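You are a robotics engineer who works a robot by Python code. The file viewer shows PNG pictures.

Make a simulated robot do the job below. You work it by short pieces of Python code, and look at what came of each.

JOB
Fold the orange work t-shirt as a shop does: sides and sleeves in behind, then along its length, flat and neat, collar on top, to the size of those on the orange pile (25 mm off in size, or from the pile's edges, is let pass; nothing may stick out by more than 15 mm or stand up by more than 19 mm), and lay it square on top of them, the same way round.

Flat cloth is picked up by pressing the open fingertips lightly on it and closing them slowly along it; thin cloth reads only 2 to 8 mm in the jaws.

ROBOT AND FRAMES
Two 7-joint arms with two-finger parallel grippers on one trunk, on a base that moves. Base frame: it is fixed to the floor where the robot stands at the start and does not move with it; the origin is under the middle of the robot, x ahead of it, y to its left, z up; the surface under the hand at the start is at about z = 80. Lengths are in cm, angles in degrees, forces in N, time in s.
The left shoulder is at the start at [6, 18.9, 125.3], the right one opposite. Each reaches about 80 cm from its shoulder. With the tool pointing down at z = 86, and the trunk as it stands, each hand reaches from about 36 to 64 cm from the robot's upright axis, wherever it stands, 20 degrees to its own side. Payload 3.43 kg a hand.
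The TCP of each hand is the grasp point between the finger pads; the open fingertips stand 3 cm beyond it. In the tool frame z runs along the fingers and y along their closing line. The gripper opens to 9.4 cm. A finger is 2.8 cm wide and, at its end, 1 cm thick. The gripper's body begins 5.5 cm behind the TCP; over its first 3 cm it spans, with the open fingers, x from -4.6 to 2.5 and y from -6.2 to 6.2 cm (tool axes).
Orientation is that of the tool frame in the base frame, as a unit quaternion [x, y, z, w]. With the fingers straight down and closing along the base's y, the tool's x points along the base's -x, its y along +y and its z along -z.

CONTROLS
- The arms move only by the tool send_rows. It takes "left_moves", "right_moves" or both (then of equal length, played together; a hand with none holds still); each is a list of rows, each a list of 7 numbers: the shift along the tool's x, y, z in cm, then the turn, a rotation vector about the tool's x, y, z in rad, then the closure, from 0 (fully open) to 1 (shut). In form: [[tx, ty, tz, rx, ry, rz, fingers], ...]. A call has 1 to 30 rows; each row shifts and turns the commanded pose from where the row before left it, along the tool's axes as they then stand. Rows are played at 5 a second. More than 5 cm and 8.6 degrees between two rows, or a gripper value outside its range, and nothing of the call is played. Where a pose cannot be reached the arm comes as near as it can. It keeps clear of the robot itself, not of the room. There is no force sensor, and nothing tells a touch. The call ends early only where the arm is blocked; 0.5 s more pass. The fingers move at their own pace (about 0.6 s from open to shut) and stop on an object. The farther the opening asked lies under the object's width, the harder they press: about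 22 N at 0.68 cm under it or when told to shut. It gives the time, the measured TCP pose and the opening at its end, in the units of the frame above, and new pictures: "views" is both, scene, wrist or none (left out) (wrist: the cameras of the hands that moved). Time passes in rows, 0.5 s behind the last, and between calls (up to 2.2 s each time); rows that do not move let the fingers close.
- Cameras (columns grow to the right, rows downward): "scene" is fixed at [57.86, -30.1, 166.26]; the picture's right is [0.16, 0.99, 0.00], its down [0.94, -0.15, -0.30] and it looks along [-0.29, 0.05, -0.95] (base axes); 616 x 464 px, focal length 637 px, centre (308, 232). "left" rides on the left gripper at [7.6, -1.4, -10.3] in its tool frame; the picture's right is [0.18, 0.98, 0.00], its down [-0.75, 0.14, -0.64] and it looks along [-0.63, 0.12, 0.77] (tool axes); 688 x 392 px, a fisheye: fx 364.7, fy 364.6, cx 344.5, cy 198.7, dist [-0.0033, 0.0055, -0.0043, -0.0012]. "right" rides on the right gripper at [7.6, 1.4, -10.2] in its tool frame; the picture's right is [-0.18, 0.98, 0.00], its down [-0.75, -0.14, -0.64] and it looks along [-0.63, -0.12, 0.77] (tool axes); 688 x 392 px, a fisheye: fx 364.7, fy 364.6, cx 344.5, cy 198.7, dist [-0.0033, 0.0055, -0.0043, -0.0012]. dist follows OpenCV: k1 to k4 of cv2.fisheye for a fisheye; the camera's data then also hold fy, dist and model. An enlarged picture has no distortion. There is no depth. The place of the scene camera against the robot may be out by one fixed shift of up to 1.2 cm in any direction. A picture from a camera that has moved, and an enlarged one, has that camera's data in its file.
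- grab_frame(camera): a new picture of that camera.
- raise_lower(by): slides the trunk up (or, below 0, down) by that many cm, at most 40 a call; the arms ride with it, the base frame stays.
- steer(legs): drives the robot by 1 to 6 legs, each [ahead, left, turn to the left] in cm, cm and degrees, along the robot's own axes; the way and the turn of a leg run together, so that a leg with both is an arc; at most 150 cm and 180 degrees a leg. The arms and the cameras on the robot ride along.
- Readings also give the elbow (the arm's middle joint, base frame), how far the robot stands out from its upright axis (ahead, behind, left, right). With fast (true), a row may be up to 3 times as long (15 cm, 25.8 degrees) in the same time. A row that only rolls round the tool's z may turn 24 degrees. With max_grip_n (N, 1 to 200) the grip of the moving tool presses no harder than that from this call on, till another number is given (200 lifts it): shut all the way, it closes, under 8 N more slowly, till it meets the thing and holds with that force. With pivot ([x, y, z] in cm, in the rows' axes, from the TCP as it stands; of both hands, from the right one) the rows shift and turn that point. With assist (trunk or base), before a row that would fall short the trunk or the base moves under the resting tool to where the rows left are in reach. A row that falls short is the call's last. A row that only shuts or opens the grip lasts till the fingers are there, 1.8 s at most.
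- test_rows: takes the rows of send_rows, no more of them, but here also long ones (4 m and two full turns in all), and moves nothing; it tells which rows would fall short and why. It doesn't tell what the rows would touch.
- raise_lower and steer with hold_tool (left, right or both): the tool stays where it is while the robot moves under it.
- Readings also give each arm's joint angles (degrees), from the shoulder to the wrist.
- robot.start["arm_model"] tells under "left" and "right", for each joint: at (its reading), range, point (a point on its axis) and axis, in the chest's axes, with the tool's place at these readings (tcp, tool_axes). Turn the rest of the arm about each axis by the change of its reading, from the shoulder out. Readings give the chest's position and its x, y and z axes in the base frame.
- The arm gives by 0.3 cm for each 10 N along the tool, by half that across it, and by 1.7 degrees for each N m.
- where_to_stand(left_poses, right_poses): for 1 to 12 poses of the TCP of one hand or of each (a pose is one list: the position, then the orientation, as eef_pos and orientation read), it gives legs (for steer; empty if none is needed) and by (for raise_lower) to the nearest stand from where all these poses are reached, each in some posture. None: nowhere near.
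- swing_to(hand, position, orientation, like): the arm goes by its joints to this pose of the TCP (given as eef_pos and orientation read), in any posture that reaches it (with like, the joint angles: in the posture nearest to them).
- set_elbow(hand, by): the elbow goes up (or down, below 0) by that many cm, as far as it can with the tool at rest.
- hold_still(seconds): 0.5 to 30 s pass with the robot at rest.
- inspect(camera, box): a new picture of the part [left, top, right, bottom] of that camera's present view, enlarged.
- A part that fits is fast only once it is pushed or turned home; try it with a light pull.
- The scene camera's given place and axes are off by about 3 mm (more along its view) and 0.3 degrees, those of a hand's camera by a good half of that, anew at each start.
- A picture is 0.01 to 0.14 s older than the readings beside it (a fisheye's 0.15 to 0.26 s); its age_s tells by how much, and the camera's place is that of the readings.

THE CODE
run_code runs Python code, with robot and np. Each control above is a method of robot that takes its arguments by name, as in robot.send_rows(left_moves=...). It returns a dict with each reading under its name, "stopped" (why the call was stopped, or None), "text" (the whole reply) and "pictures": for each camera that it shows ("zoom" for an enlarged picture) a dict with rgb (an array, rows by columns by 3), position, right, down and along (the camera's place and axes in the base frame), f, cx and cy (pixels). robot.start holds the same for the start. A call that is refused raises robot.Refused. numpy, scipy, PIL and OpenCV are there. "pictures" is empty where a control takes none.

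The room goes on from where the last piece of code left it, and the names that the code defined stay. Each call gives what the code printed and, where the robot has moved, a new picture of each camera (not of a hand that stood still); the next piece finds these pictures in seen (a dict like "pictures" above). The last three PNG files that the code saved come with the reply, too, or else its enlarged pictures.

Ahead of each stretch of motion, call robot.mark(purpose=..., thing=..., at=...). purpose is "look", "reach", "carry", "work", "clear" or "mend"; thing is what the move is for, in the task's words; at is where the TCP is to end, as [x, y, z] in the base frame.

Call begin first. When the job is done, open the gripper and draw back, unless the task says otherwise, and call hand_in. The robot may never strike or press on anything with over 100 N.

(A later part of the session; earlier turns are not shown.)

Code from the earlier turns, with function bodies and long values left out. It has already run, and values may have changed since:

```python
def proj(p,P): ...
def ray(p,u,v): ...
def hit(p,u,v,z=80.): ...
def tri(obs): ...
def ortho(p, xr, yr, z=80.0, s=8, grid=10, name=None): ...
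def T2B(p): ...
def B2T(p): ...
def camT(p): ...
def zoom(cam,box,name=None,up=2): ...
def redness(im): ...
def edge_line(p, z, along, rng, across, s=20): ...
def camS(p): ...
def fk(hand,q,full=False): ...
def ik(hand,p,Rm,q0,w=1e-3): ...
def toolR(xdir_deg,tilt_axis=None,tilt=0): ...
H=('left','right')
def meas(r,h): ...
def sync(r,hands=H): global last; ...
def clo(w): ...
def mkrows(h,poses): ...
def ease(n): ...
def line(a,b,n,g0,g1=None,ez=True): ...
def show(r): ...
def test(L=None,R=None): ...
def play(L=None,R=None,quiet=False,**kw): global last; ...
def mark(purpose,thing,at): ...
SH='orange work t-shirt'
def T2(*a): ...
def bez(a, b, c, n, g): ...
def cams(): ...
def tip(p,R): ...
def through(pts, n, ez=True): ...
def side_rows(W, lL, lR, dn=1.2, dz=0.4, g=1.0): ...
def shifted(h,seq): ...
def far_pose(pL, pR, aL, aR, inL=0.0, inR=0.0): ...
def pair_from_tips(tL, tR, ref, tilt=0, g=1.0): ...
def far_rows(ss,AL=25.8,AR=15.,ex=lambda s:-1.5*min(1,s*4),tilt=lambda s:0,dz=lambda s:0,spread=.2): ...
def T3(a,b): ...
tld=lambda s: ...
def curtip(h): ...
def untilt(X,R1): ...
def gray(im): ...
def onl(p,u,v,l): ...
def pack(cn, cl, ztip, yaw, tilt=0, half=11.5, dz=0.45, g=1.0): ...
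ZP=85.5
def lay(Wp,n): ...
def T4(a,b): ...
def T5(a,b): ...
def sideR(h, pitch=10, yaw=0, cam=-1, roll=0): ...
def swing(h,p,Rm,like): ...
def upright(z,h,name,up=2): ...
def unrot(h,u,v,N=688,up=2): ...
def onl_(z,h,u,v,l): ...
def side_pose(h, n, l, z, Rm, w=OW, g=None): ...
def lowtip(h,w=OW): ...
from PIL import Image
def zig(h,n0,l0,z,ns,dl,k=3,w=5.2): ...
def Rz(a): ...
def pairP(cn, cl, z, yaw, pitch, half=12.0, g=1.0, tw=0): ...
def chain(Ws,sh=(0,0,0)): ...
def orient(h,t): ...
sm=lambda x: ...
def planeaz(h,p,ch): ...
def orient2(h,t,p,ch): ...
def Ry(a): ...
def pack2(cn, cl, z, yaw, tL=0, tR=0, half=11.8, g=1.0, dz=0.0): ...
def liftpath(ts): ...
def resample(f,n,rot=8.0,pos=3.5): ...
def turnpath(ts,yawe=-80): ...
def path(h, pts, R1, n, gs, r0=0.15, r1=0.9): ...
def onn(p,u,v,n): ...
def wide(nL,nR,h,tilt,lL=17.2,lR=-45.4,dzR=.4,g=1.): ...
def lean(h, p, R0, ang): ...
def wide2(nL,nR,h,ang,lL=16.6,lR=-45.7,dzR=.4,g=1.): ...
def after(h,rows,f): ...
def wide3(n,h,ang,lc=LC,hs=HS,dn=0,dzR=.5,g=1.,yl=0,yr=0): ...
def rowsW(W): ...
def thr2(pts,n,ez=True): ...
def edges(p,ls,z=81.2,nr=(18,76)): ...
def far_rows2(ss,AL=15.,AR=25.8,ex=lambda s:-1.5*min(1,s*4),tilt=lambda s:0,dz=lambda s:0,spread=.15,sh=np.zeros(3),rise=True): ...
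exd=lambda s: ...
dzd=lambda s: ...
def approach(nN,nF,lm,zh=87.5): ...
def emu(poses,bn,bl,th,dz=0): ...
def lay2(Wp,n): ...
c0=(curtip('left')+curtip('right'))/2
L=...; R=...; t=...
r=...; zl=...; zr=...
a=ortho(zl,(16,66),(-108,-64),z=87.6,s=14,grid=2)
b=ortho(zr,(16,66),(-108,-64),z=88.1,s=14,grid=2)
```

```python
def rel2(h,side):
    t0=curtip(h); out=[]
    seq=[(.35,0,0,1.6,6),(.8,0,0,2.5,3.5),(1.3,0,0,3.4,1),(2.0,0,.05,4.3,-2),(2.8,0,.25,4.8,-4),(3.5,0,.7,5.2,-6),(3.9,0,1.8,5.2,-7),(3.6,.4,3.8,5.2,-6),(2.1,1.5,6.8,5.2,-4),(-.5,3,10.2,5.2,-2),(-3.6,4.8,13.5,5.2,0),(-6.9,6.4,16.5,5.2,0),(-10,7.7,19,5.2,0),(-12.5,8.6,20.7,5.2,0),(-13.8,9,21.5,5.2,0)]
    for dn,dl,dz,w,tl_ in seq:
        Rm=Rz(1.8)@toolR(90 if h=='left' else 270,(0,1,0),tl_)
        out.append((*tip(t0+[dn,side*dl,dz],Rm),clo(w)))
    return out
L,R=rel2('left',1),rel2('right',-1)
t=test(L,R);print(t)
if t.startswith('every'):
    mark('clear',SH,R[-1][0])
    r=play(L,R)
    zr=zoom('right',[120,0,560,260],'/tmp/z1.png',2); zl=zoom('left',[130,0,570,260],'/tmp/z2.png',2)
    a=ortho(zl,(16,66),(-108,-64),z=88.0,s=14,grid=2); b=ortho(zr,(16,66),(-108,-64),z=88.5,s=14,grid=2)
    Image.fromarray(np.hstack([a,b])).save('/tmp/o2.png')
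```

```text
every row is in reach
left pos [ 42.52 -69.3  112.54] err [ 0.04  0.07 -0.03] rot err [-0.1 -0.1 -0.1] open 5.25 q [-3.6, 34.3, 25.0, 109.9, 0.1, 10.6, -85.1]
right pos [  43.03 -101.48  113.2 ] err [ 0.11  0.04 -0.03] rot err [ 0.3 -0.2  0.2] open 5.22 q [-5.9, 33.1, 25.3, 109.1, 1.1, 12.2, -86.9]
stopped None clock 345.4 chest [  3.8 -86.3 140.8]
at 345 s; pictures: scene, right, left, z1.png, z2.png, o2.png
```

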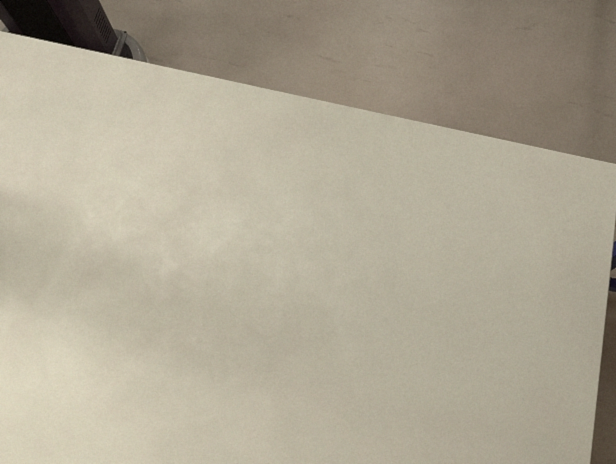

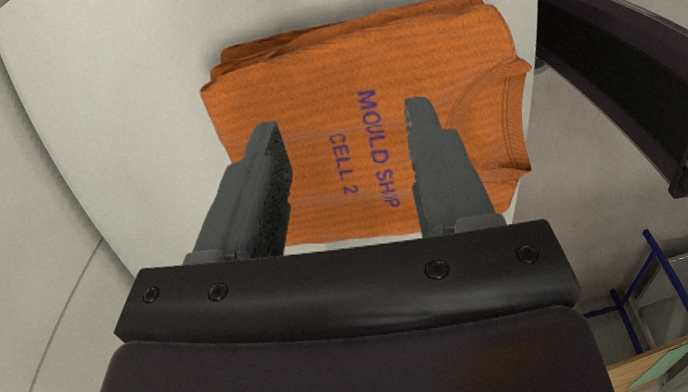

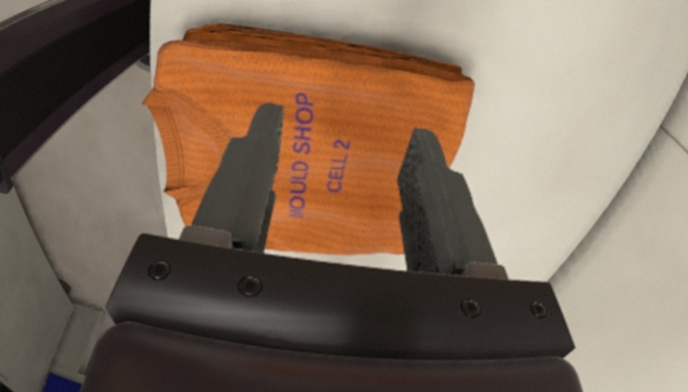

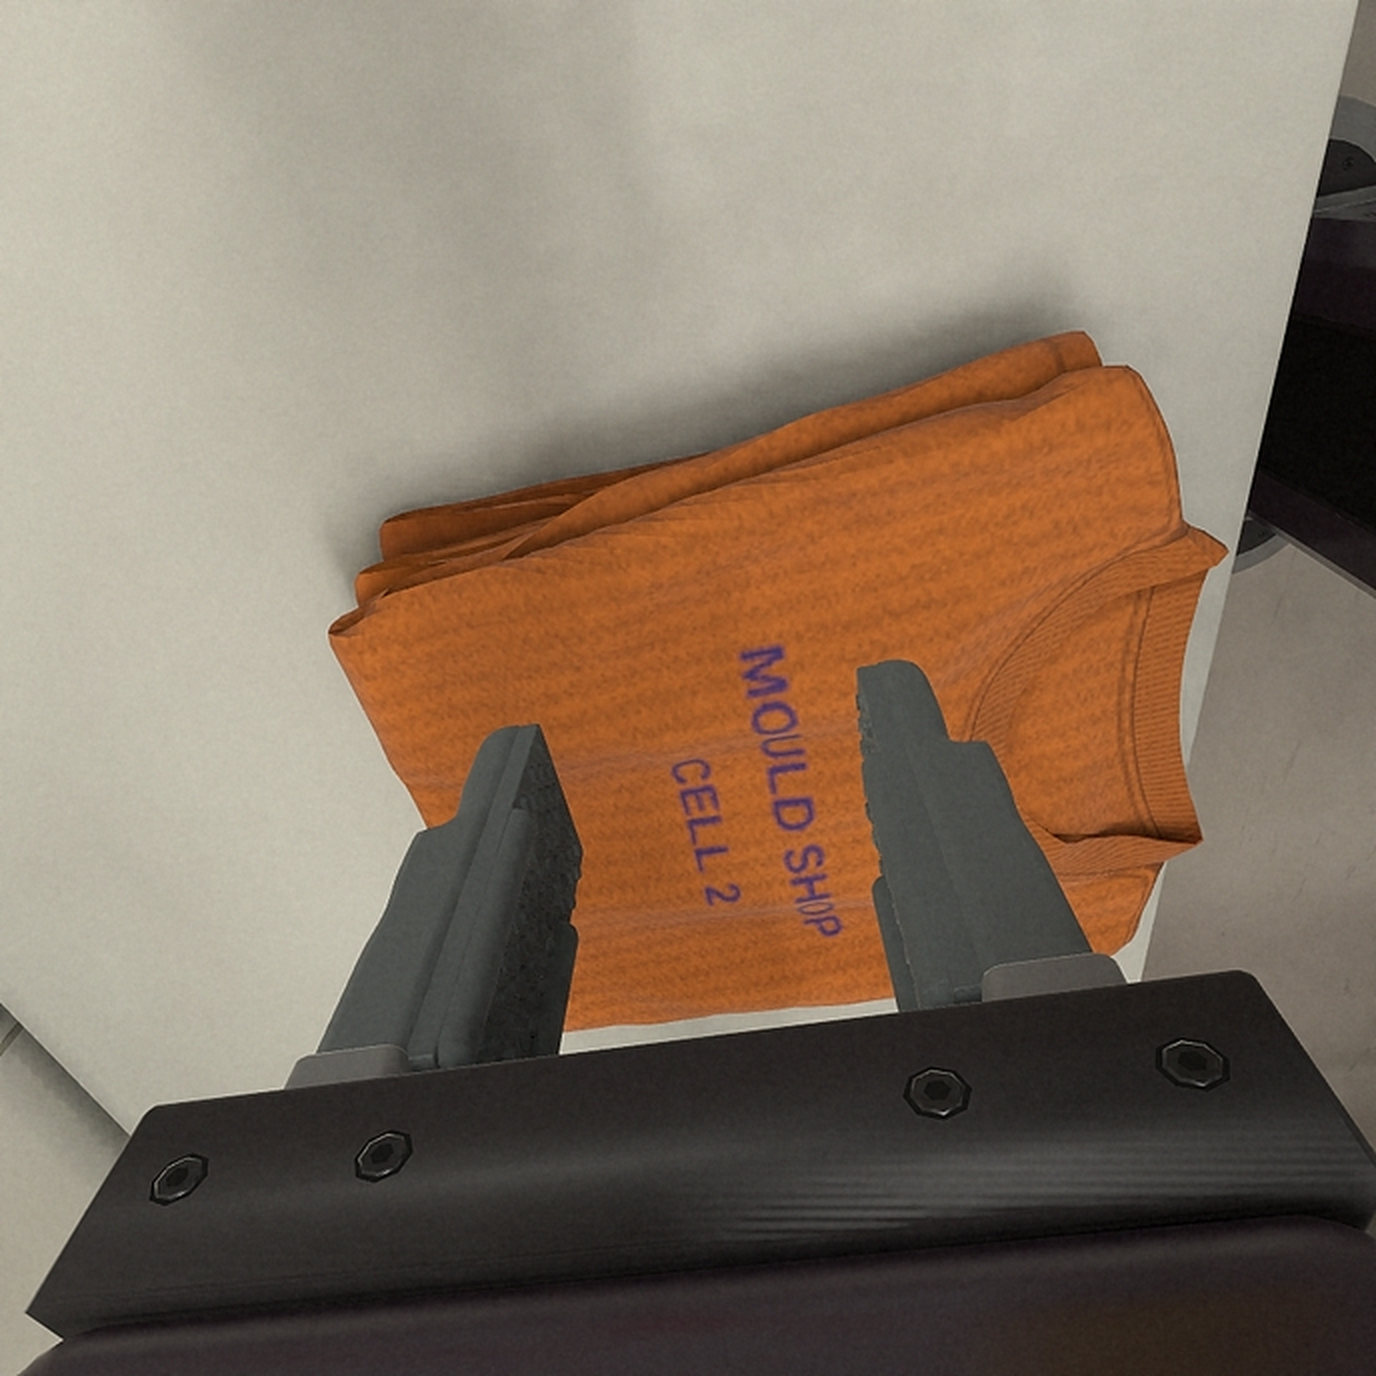

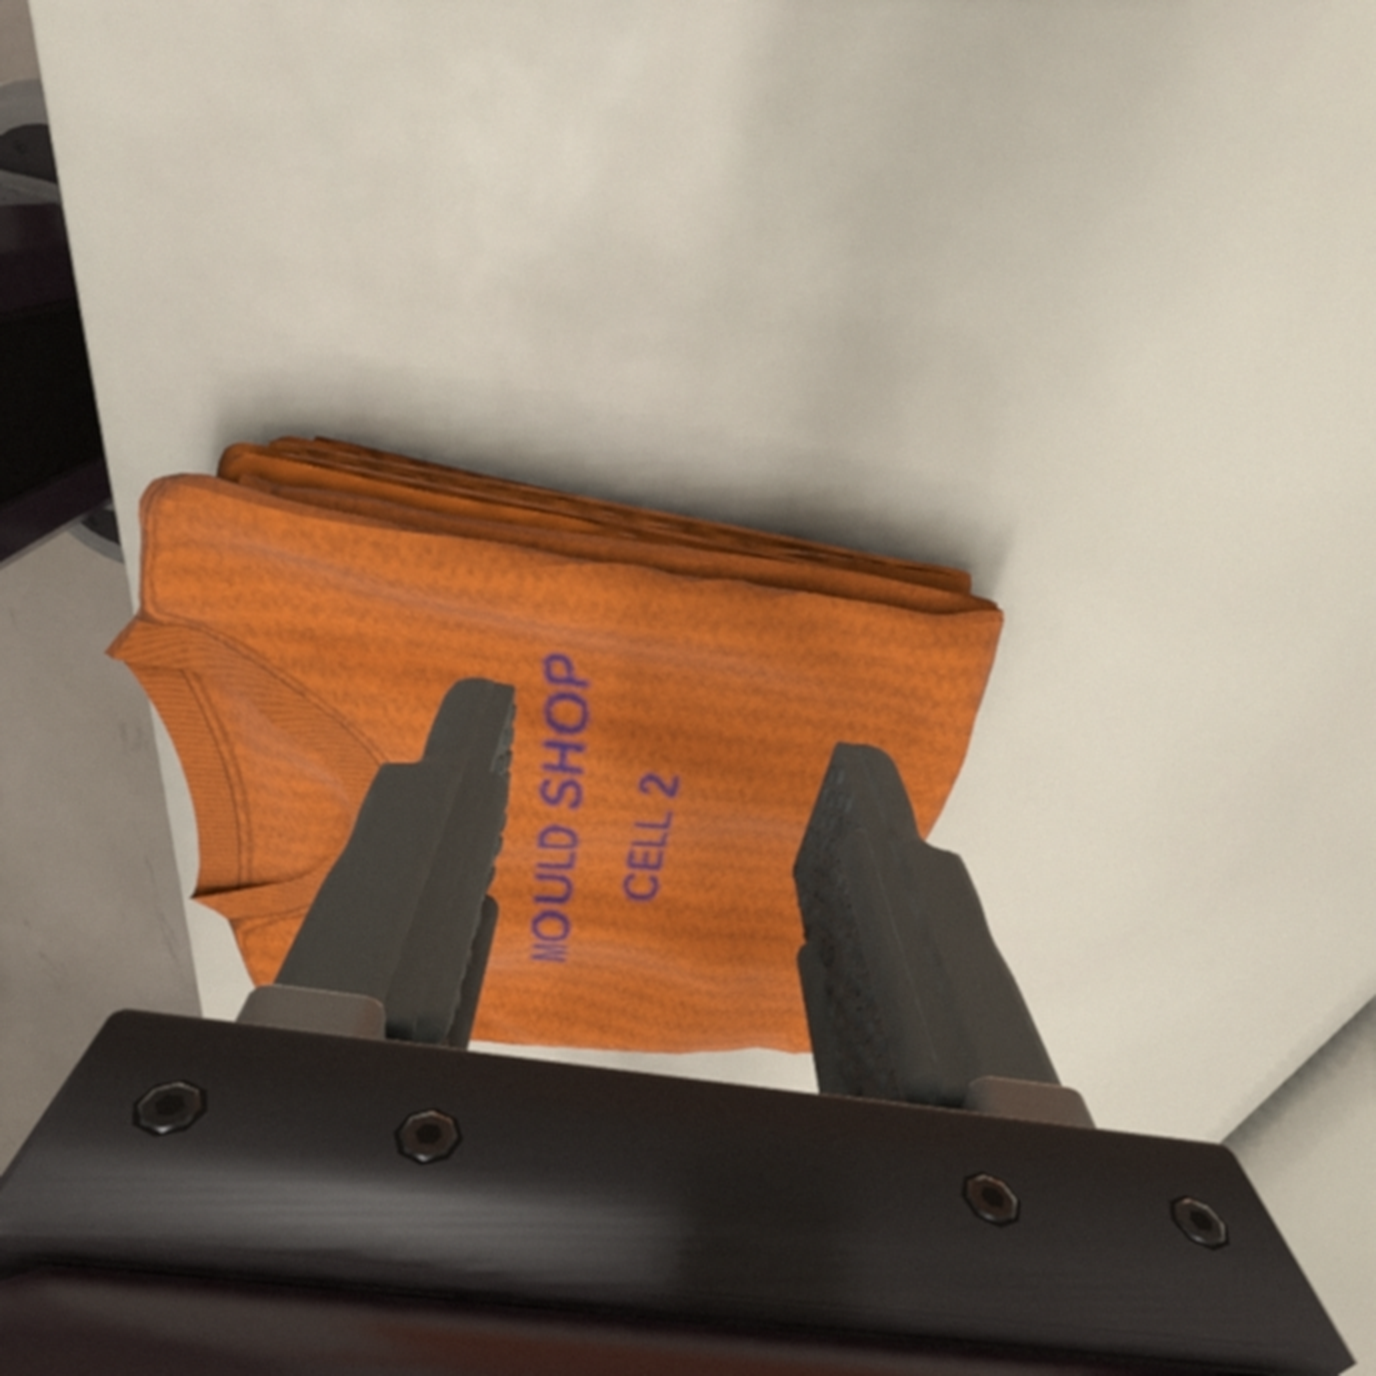

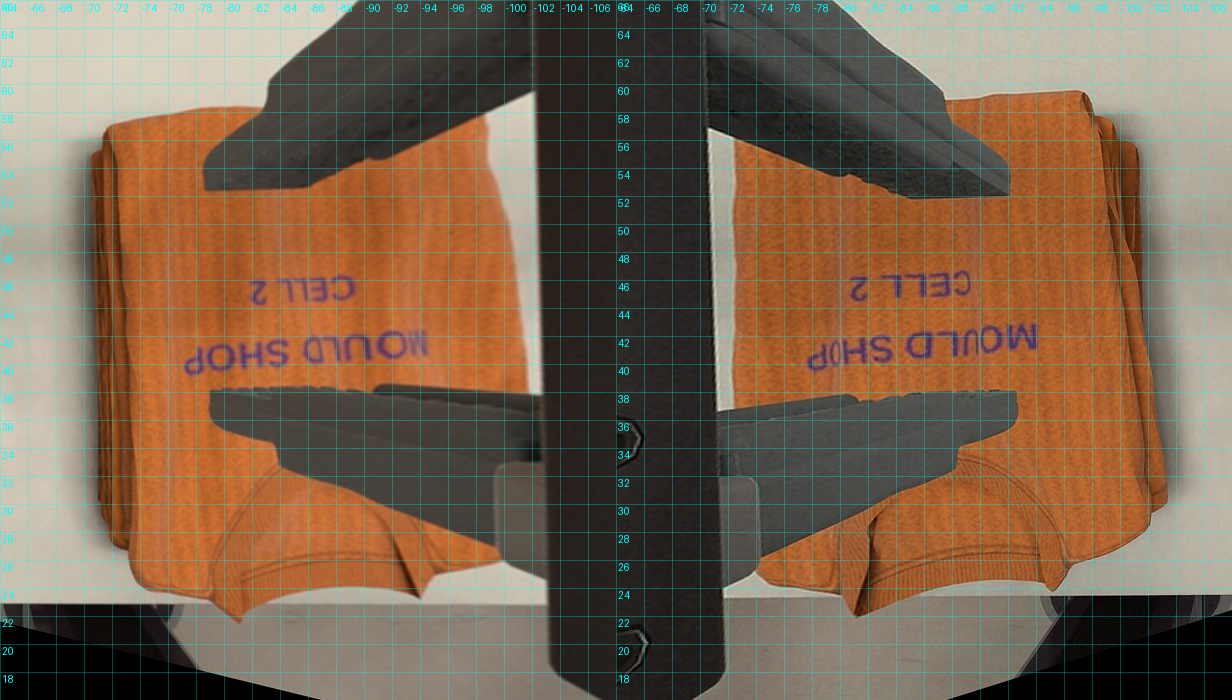

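```python
import inspect as _i
gl=camT(robot.grab_frame(camera='left')['pictures']['left']); gr=camT(robot.grab_frame(camera='right')['pictures']['right'])
Image.fromarray(gl['rgb']).resize((1376,784),Image.LANCZOS).save('gl.png')
Image.fromarray(gr['rgb']).resize((1376,784),Image.LANCZOS).save('gr.png')
for g in (gl,gr):
    print(np.round(g['position'],1),np.round(g['right'],2),np.round(g['down'],2),np.round(g['along'],2))
print(show)
```

```text
[ 40.9 -61.7 122.7] [0.98 0.21 0.  ] [ 0.16 -0.75  0.64] [ 0.14 -0.63 -0.77]
[  41.8 -109.2  123.3] [-0.99  0.15 -0.  ] [0.11 0.75 0.65] [ 0.1   0.64 -0.76]
<function show at 0x7f26e8e9b1a0>
at 345 s; pictures: gl.png, gr.png
```

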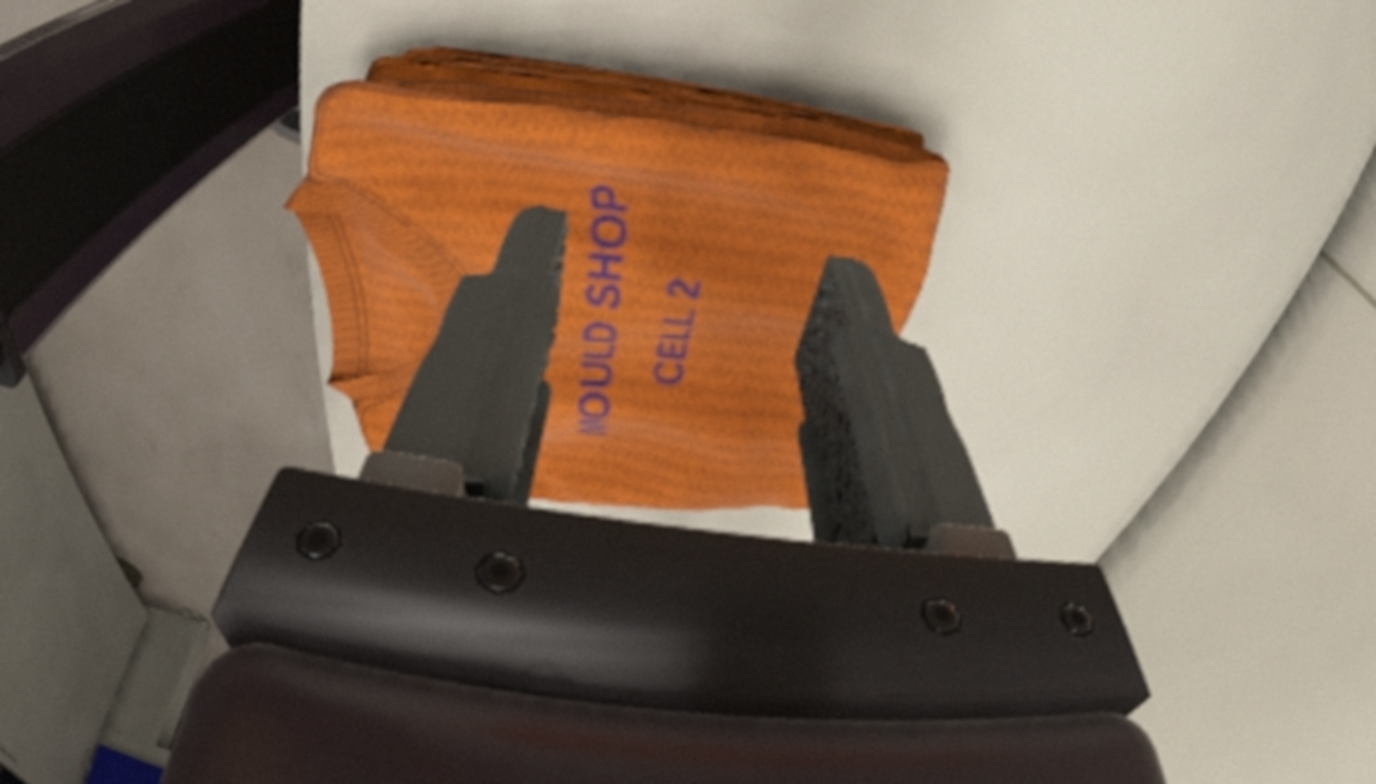

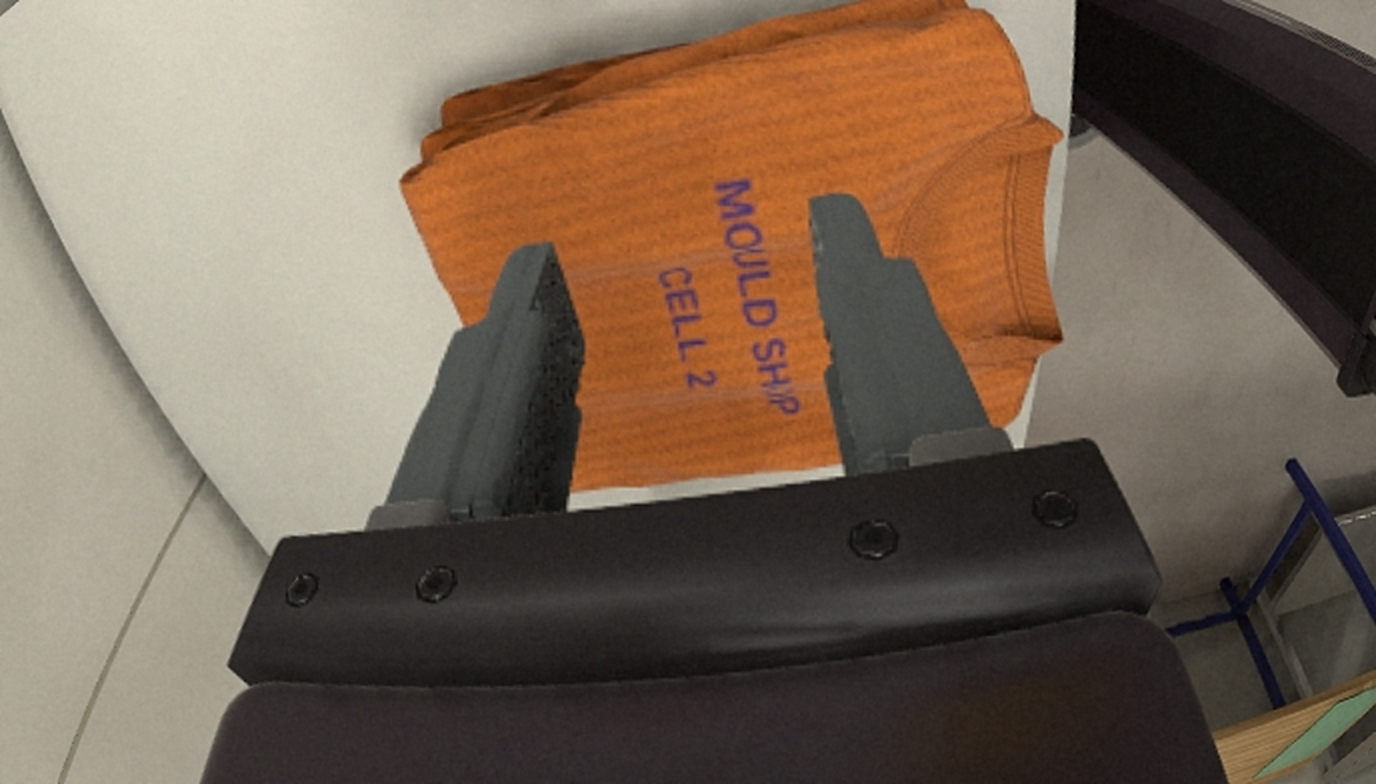

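```python
zr1=zoom('right',[380,0,560,102],'zr1.png',2)
zr2=zoom('right',[190,0,390,114],'zr2.png',2)
zl1=zoom('left',[130,10,330,124],'zl1.png',2)
print(zr1['rgb'].shape,zr1['f'],zr2['f'],zl1['f'])
```

```text
(688, 688, 3) 1036.3 1062.7 970.4
at 345 s; pictures: zr1.png, zr2.png, zl1.png
```

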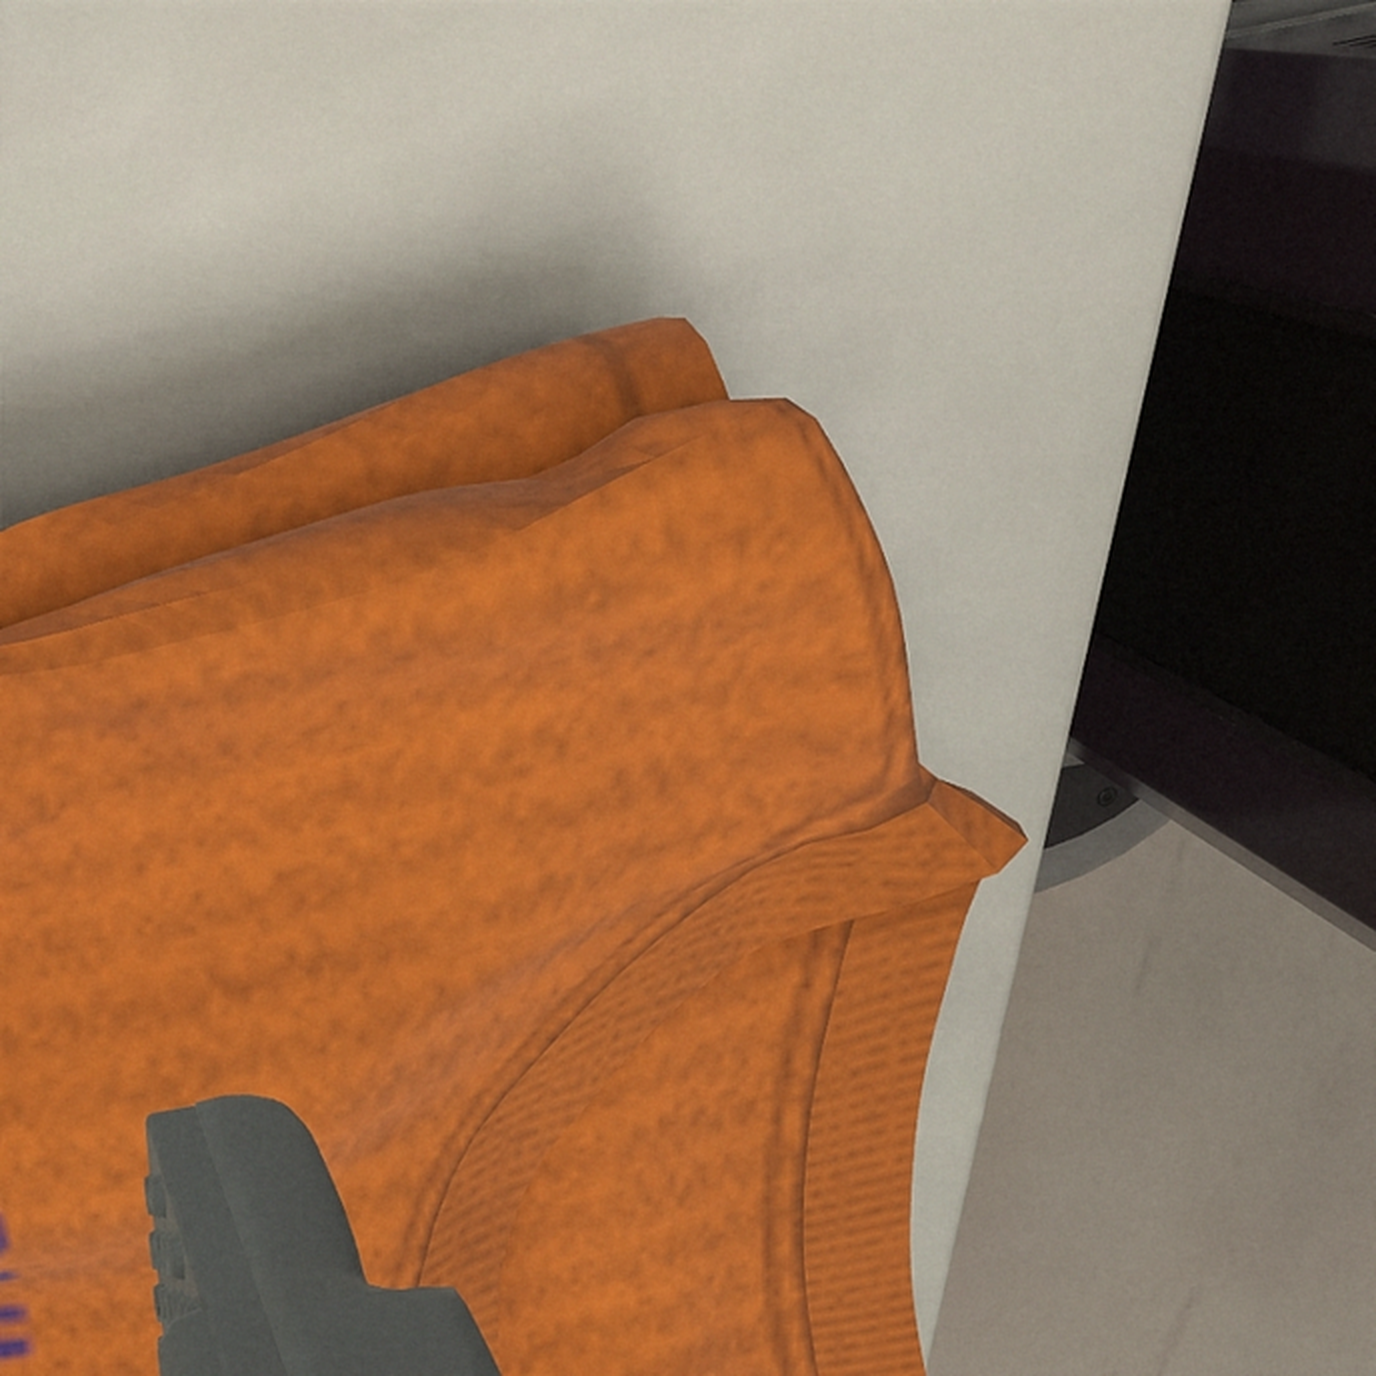

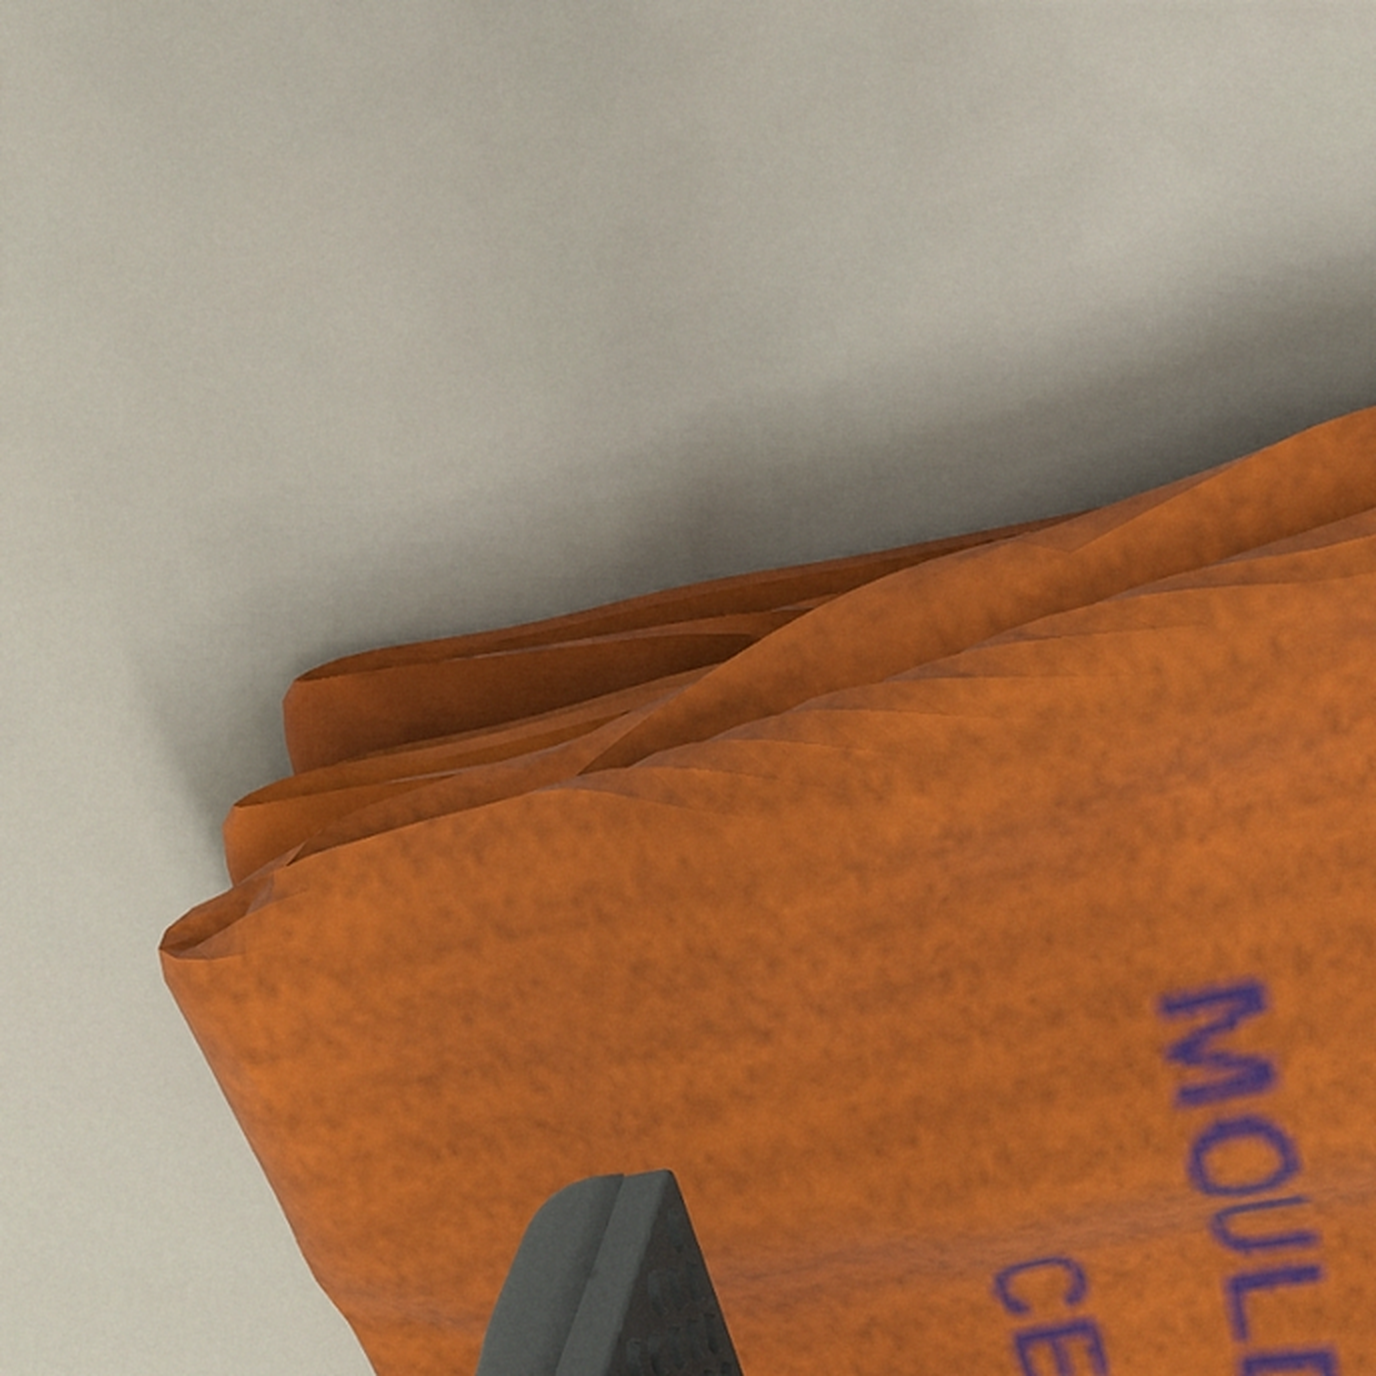

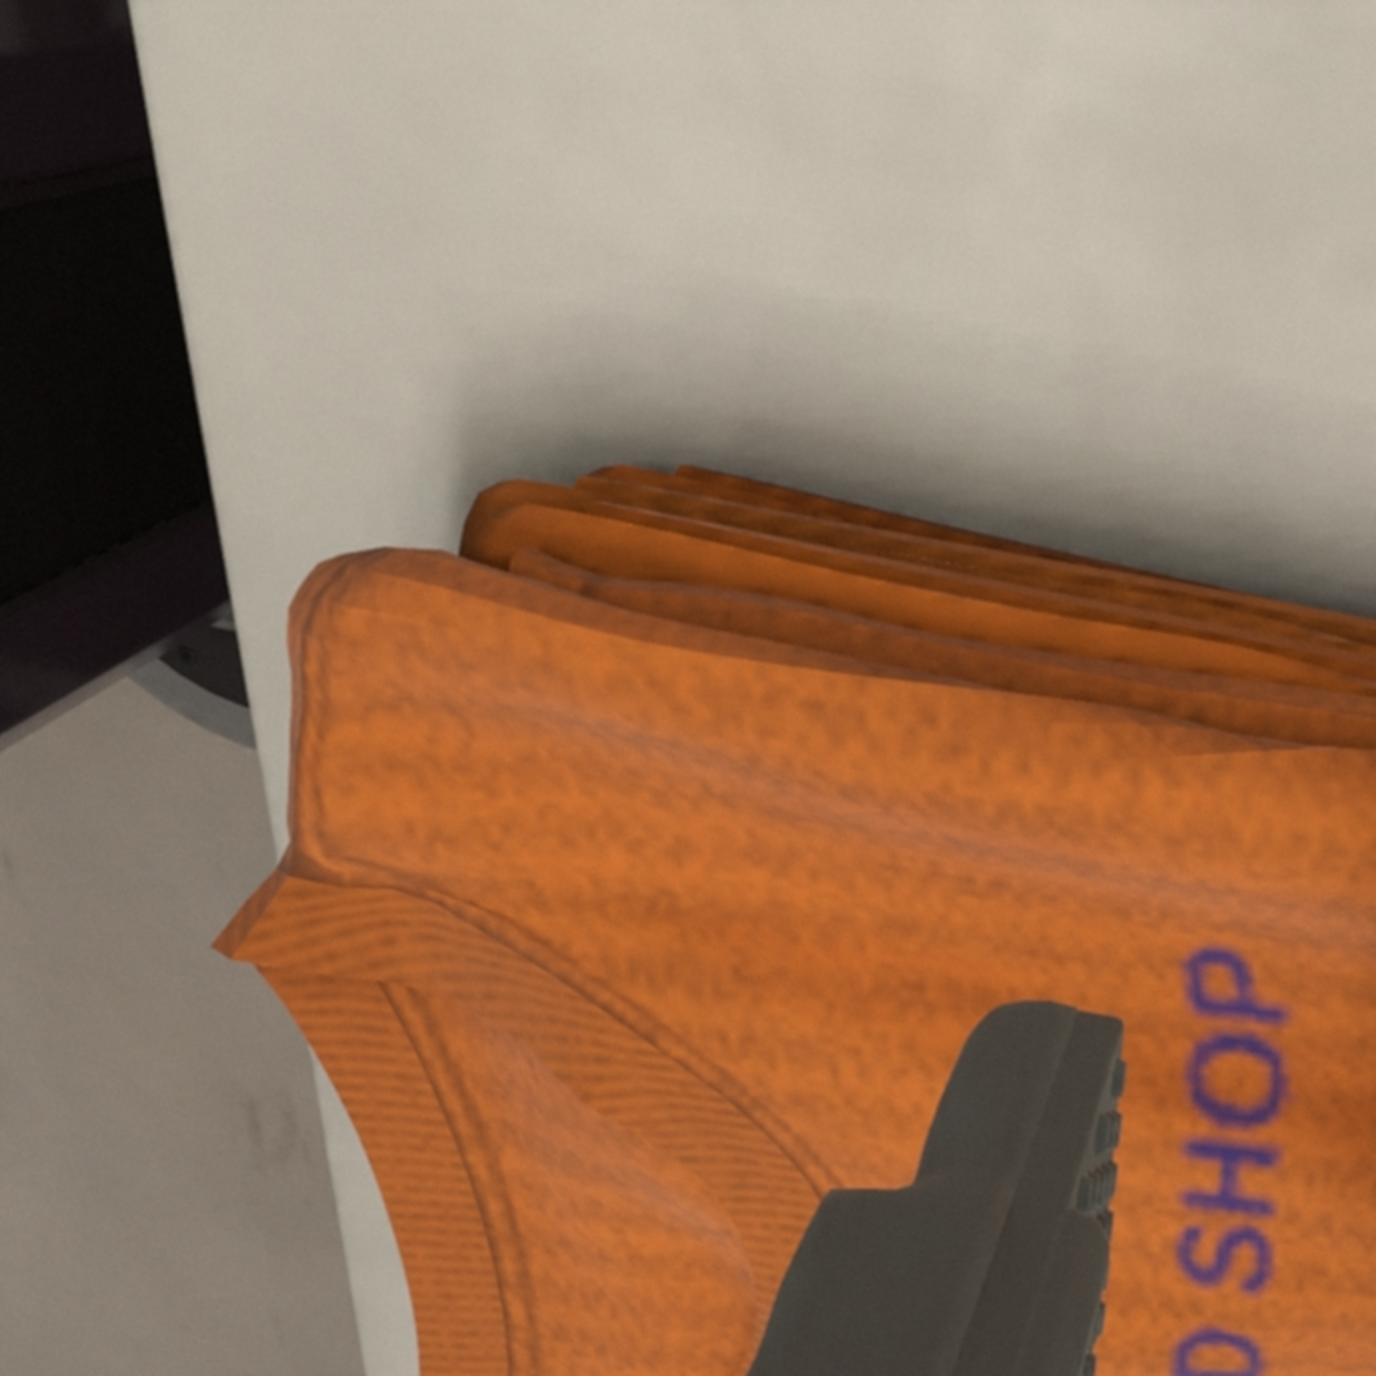

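```python
def H(p,pts,zs):
    for nm,(u,v) in pts.items():
        print(nm,[ (z,)+tuple(np.round(hit(p,u/2,v/2,z)[:2],1)) for z in zs])
np.set_printoptions(legacy='1.25')
H(zr1,{'hem corner':(675,318),'hem 2':(500,360),'hem3':(250,450),'hem4':(0,528),'top sh':(780,398),'top2':(640,415),'top3':(530,478),'top4':(250,545),'top5':(0,628),'sh':(820,420),'neckR':(1027,838)},(85,86,87,88,89))
H(zr2,{'low':(900,570),'low2':(700,680),'low3':(400,800),'corner':(160,948),'pile top':(235,805),'pile2':(295,680),'pileedge':(1000,527),'up':(600,770),'up2':(1000,628)},(80.5,82,85,86,87,88,89))
H(zl1,{'sh':(385,547),'sh2':(290,610),'neckL':(212,946),'hemL':(520,548),'hem2':(700,585),'hem3':(1376,705),'up':(800,660),'up2':(1300,747),'pile':(510,480),'pile2':(900,585)},(85,86,87,88,89))
print(tri([(zr1,1027/2,838/2),(gl,329/2,383/2)]))
print(tri([(zl1,212/2,946/2),(gr,1064/2,343/2)]))
zl2=zoom('left',[330,30,500,180],'zl2.png',2)
zl3=zoom('left',[150,150,330,270],'zl3.png',2)
zr3=zoom('right',[400,130,560,250],'zr3.png',2)
```

```text
hem corner [(85, 29.0, -102.8), (86, 29.4, -103.0), (87, 29.7, -103.1), (88, 30.0, -103.3), (89, 30.4, -103.5)]
hem 2 [(85, 31.7, -102.6), (86, 31.9, -102.8), (87, 32.2, -103.0), (88, 32.5, -103.1), (89, 32.7, -103.3)]
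hem3 [(85, 35.6, -102.0), (86, 35.7, -102.2), (87, 35.9, -102.4), (88, 36.1, -102.6), (89, 36.2, -102.7)]
hem4 [(85, 39.6, -101.5), (86, 39.7, -101.7), (87, 39.7, -101.9), (88, 39.8, -102.1), (89, 39.9, -102.3)]
top sh [(85, 27.3, -101.4), (86, 27.7, -101.6), (87, 28.0, -101.8), (88, 28.4, -102.0), (89, 28.8, -102.3)]
top2 [(85, 29.4, -101.5), (86, 29.8, -101.7), (87, 30.1, -101.9), (88, 30.4, -102.1), (89, 30.7, -102.3)]
top3 [(85, 31.1, -100.9), (86, 31.4, -101.1), (87, 31.7, -101.3), (88, 31.9, -101.6), (89, 32.2, -101.8)]
top4 [(85, 35.6, -100.6), (86, 35.7, -100.8), (87, 35.9, -101.1), (88, 36.1, -101.3), (89, 36.2, -101.5)]
top5 [(85, 39.8, -100.0), (86, 39.8, -100.2), (87, 39.9, -100.5), (88, 39.9, -100.7), (89, 40.0, -101.0)]
sh [(85, 26.6, -101.0), (86, 27.0, -101.2), (87, 27.4, -101.5), (88, 27.8, -101.7), (89, 28.2, -101.9)]
neckR [(85, 21.9, -93.8), (86, 22.4, -94.2), (87, 22.9, -94.6), (88, 23.4, -95.0), (89, 24.0, -95.4)]
low [(80.5, 46.7, -99.4), (82, 46.6, -99.8), (85, 46.2, -100.5), (86, 46.1, -100.7), (87, 46.0, -100.9), (88, 45.9, -101.1), (89, 45.8, -101.4)]
low2 [(80.5, 50.9, -98.1), (82, 50.6, -98.5), (85, 50.0, -99.3), (86, 49.8, -99.5), (87, 49.5, -99.8), (88, 49.3, -100.1), (89, 49.1, -100.3)]
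low3 [(80.5, 57.4, -96.8), (82, 56.9, -97.2), (85, 55.8, -98.1), (86, 55.4, -98.4), (87, 55.1, -98.7), (88, 54.7, -99.0), (89, 54.3, -99.3)]
corner [(80.5, 63.4, -94.7), (82, 62.7, -95.2), (85, 61.2, -96.2), (86, 60.6, -96.5), (87, 60.1, -96.9), (88, 59.6, -97.2), (89, 59.1, -97.6)]
pile top [(80.5, 60.7, -97.2), (82, 60.0, -97.6), (85, 58.7, -98.5), (86, 58.3, -98.8), (87, 57.8, -99.0), (88, 57.4, -99.3), (89, 56.9, -99.6)]
pile2 [(80.5, 58.6, -99.3), (82, 58.0, -99.6), (85, 56.8, -100.3), (86, 56.4, -100.6), (87, 56.1, -100.8), (88, 55.7, -101.0), (89, 55.3, -101.3)]
pileedge [(80.5, 44.8, -99.9), (82, 44.7, -100.2), (85, 44.5, -100.8), (86, 44.4, -101.1), (87, 44.3, -101.3), (88, 44.3, -101.5), (89, 44.2, -101.7)]
up [(80.5, 53.3, -96.8), (82, 52.9, -97.2), (85, 52.1, -98.1), (86, 51.8, -98.4), (87, 51.6, -98.7), (88, 51.3, -99.0), (89, 51.0, -99.2)]
up2 [(80.5, 45.1, -98.1), (82, 45.0, -98.5), (85, 44.7, -99.3), (86, 44.7, -99.6), (87, 44.6, -99.8), (88, 44.5, -100.1), (89, 44.4, -100.3)]
sh [(85, 24.2, -74.3), (86, 24.6, -74.0), (87, 25.1, -73.6), (88, 25.5, -73.3), (89, 25.9, -73.0)]
sh2 [(85, 22.4, -75.8), (86, 22.8, -75.4), (87, 23.3, -75.0), (88, 23.8, -74.6), (89, 24.3, -74.3)]
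neckL [(85, 19.8, -82.8), (86, 20.3, -82.3), (87, 20.9, -81.7), (88, 21.5, -81.1), (89, 22.0, -80.6)]
hemL [(85, 26.5, -73.8), (86, 26.9, -73.5), (87, 27.3, -73.2), (88, 27.7, -72.8), (89, 28.0, -72.5)]
hem2 [(85, 29.6, -73.8), (86, 29.9, -73.4), (87, 30.2, -73.1), (88, 30.5, -72.8), (89, 30.8, -72.5)]
hem3 [(85, 41.9, -73.2), (86, 41.9, -72.9), (87, 41.9, -72.6), (88, 41.8, -72.3), (89, 41.8, -72.0)]
up [(85, 31.4, -74.7), (86, 31.6, -74.3), (87, 31.9, -74.0), (88, 32.1, -73.7), (89, 32.4, -73.3)]
up2 [(85, 40.7, -74.3), (86, 40.7, -73.9), (87, 40.7, -73.6), (88, 40.7, -73.3), (89, 40.7, -72.9)]
pile [(85, 26.4, -72.7), (86, 26.8, -72.4), (87, 27.2, -72.1), (88, 27.6, -71.8), (89, 28.0, -71.5)]
pile2 [(85, 33.2, -73.0), (86, 33.4, -72.7), (87, 33.6, -72.4), (88, 33.8, -72.1), (89, 34.0, -71.8)]
(array([ 23.02137702, -94.67146569,  87.2045326 ]), [array([0.2, 0.2]), array([0.1, 0. ])])
(array([ 21.72948113, -80.89072018,  88.45039255]), [array([0.7, 0.1]), array([0.2, 0.1])])
at 345 s; pictures: zl2.png, zl3.png, zr3.png
```

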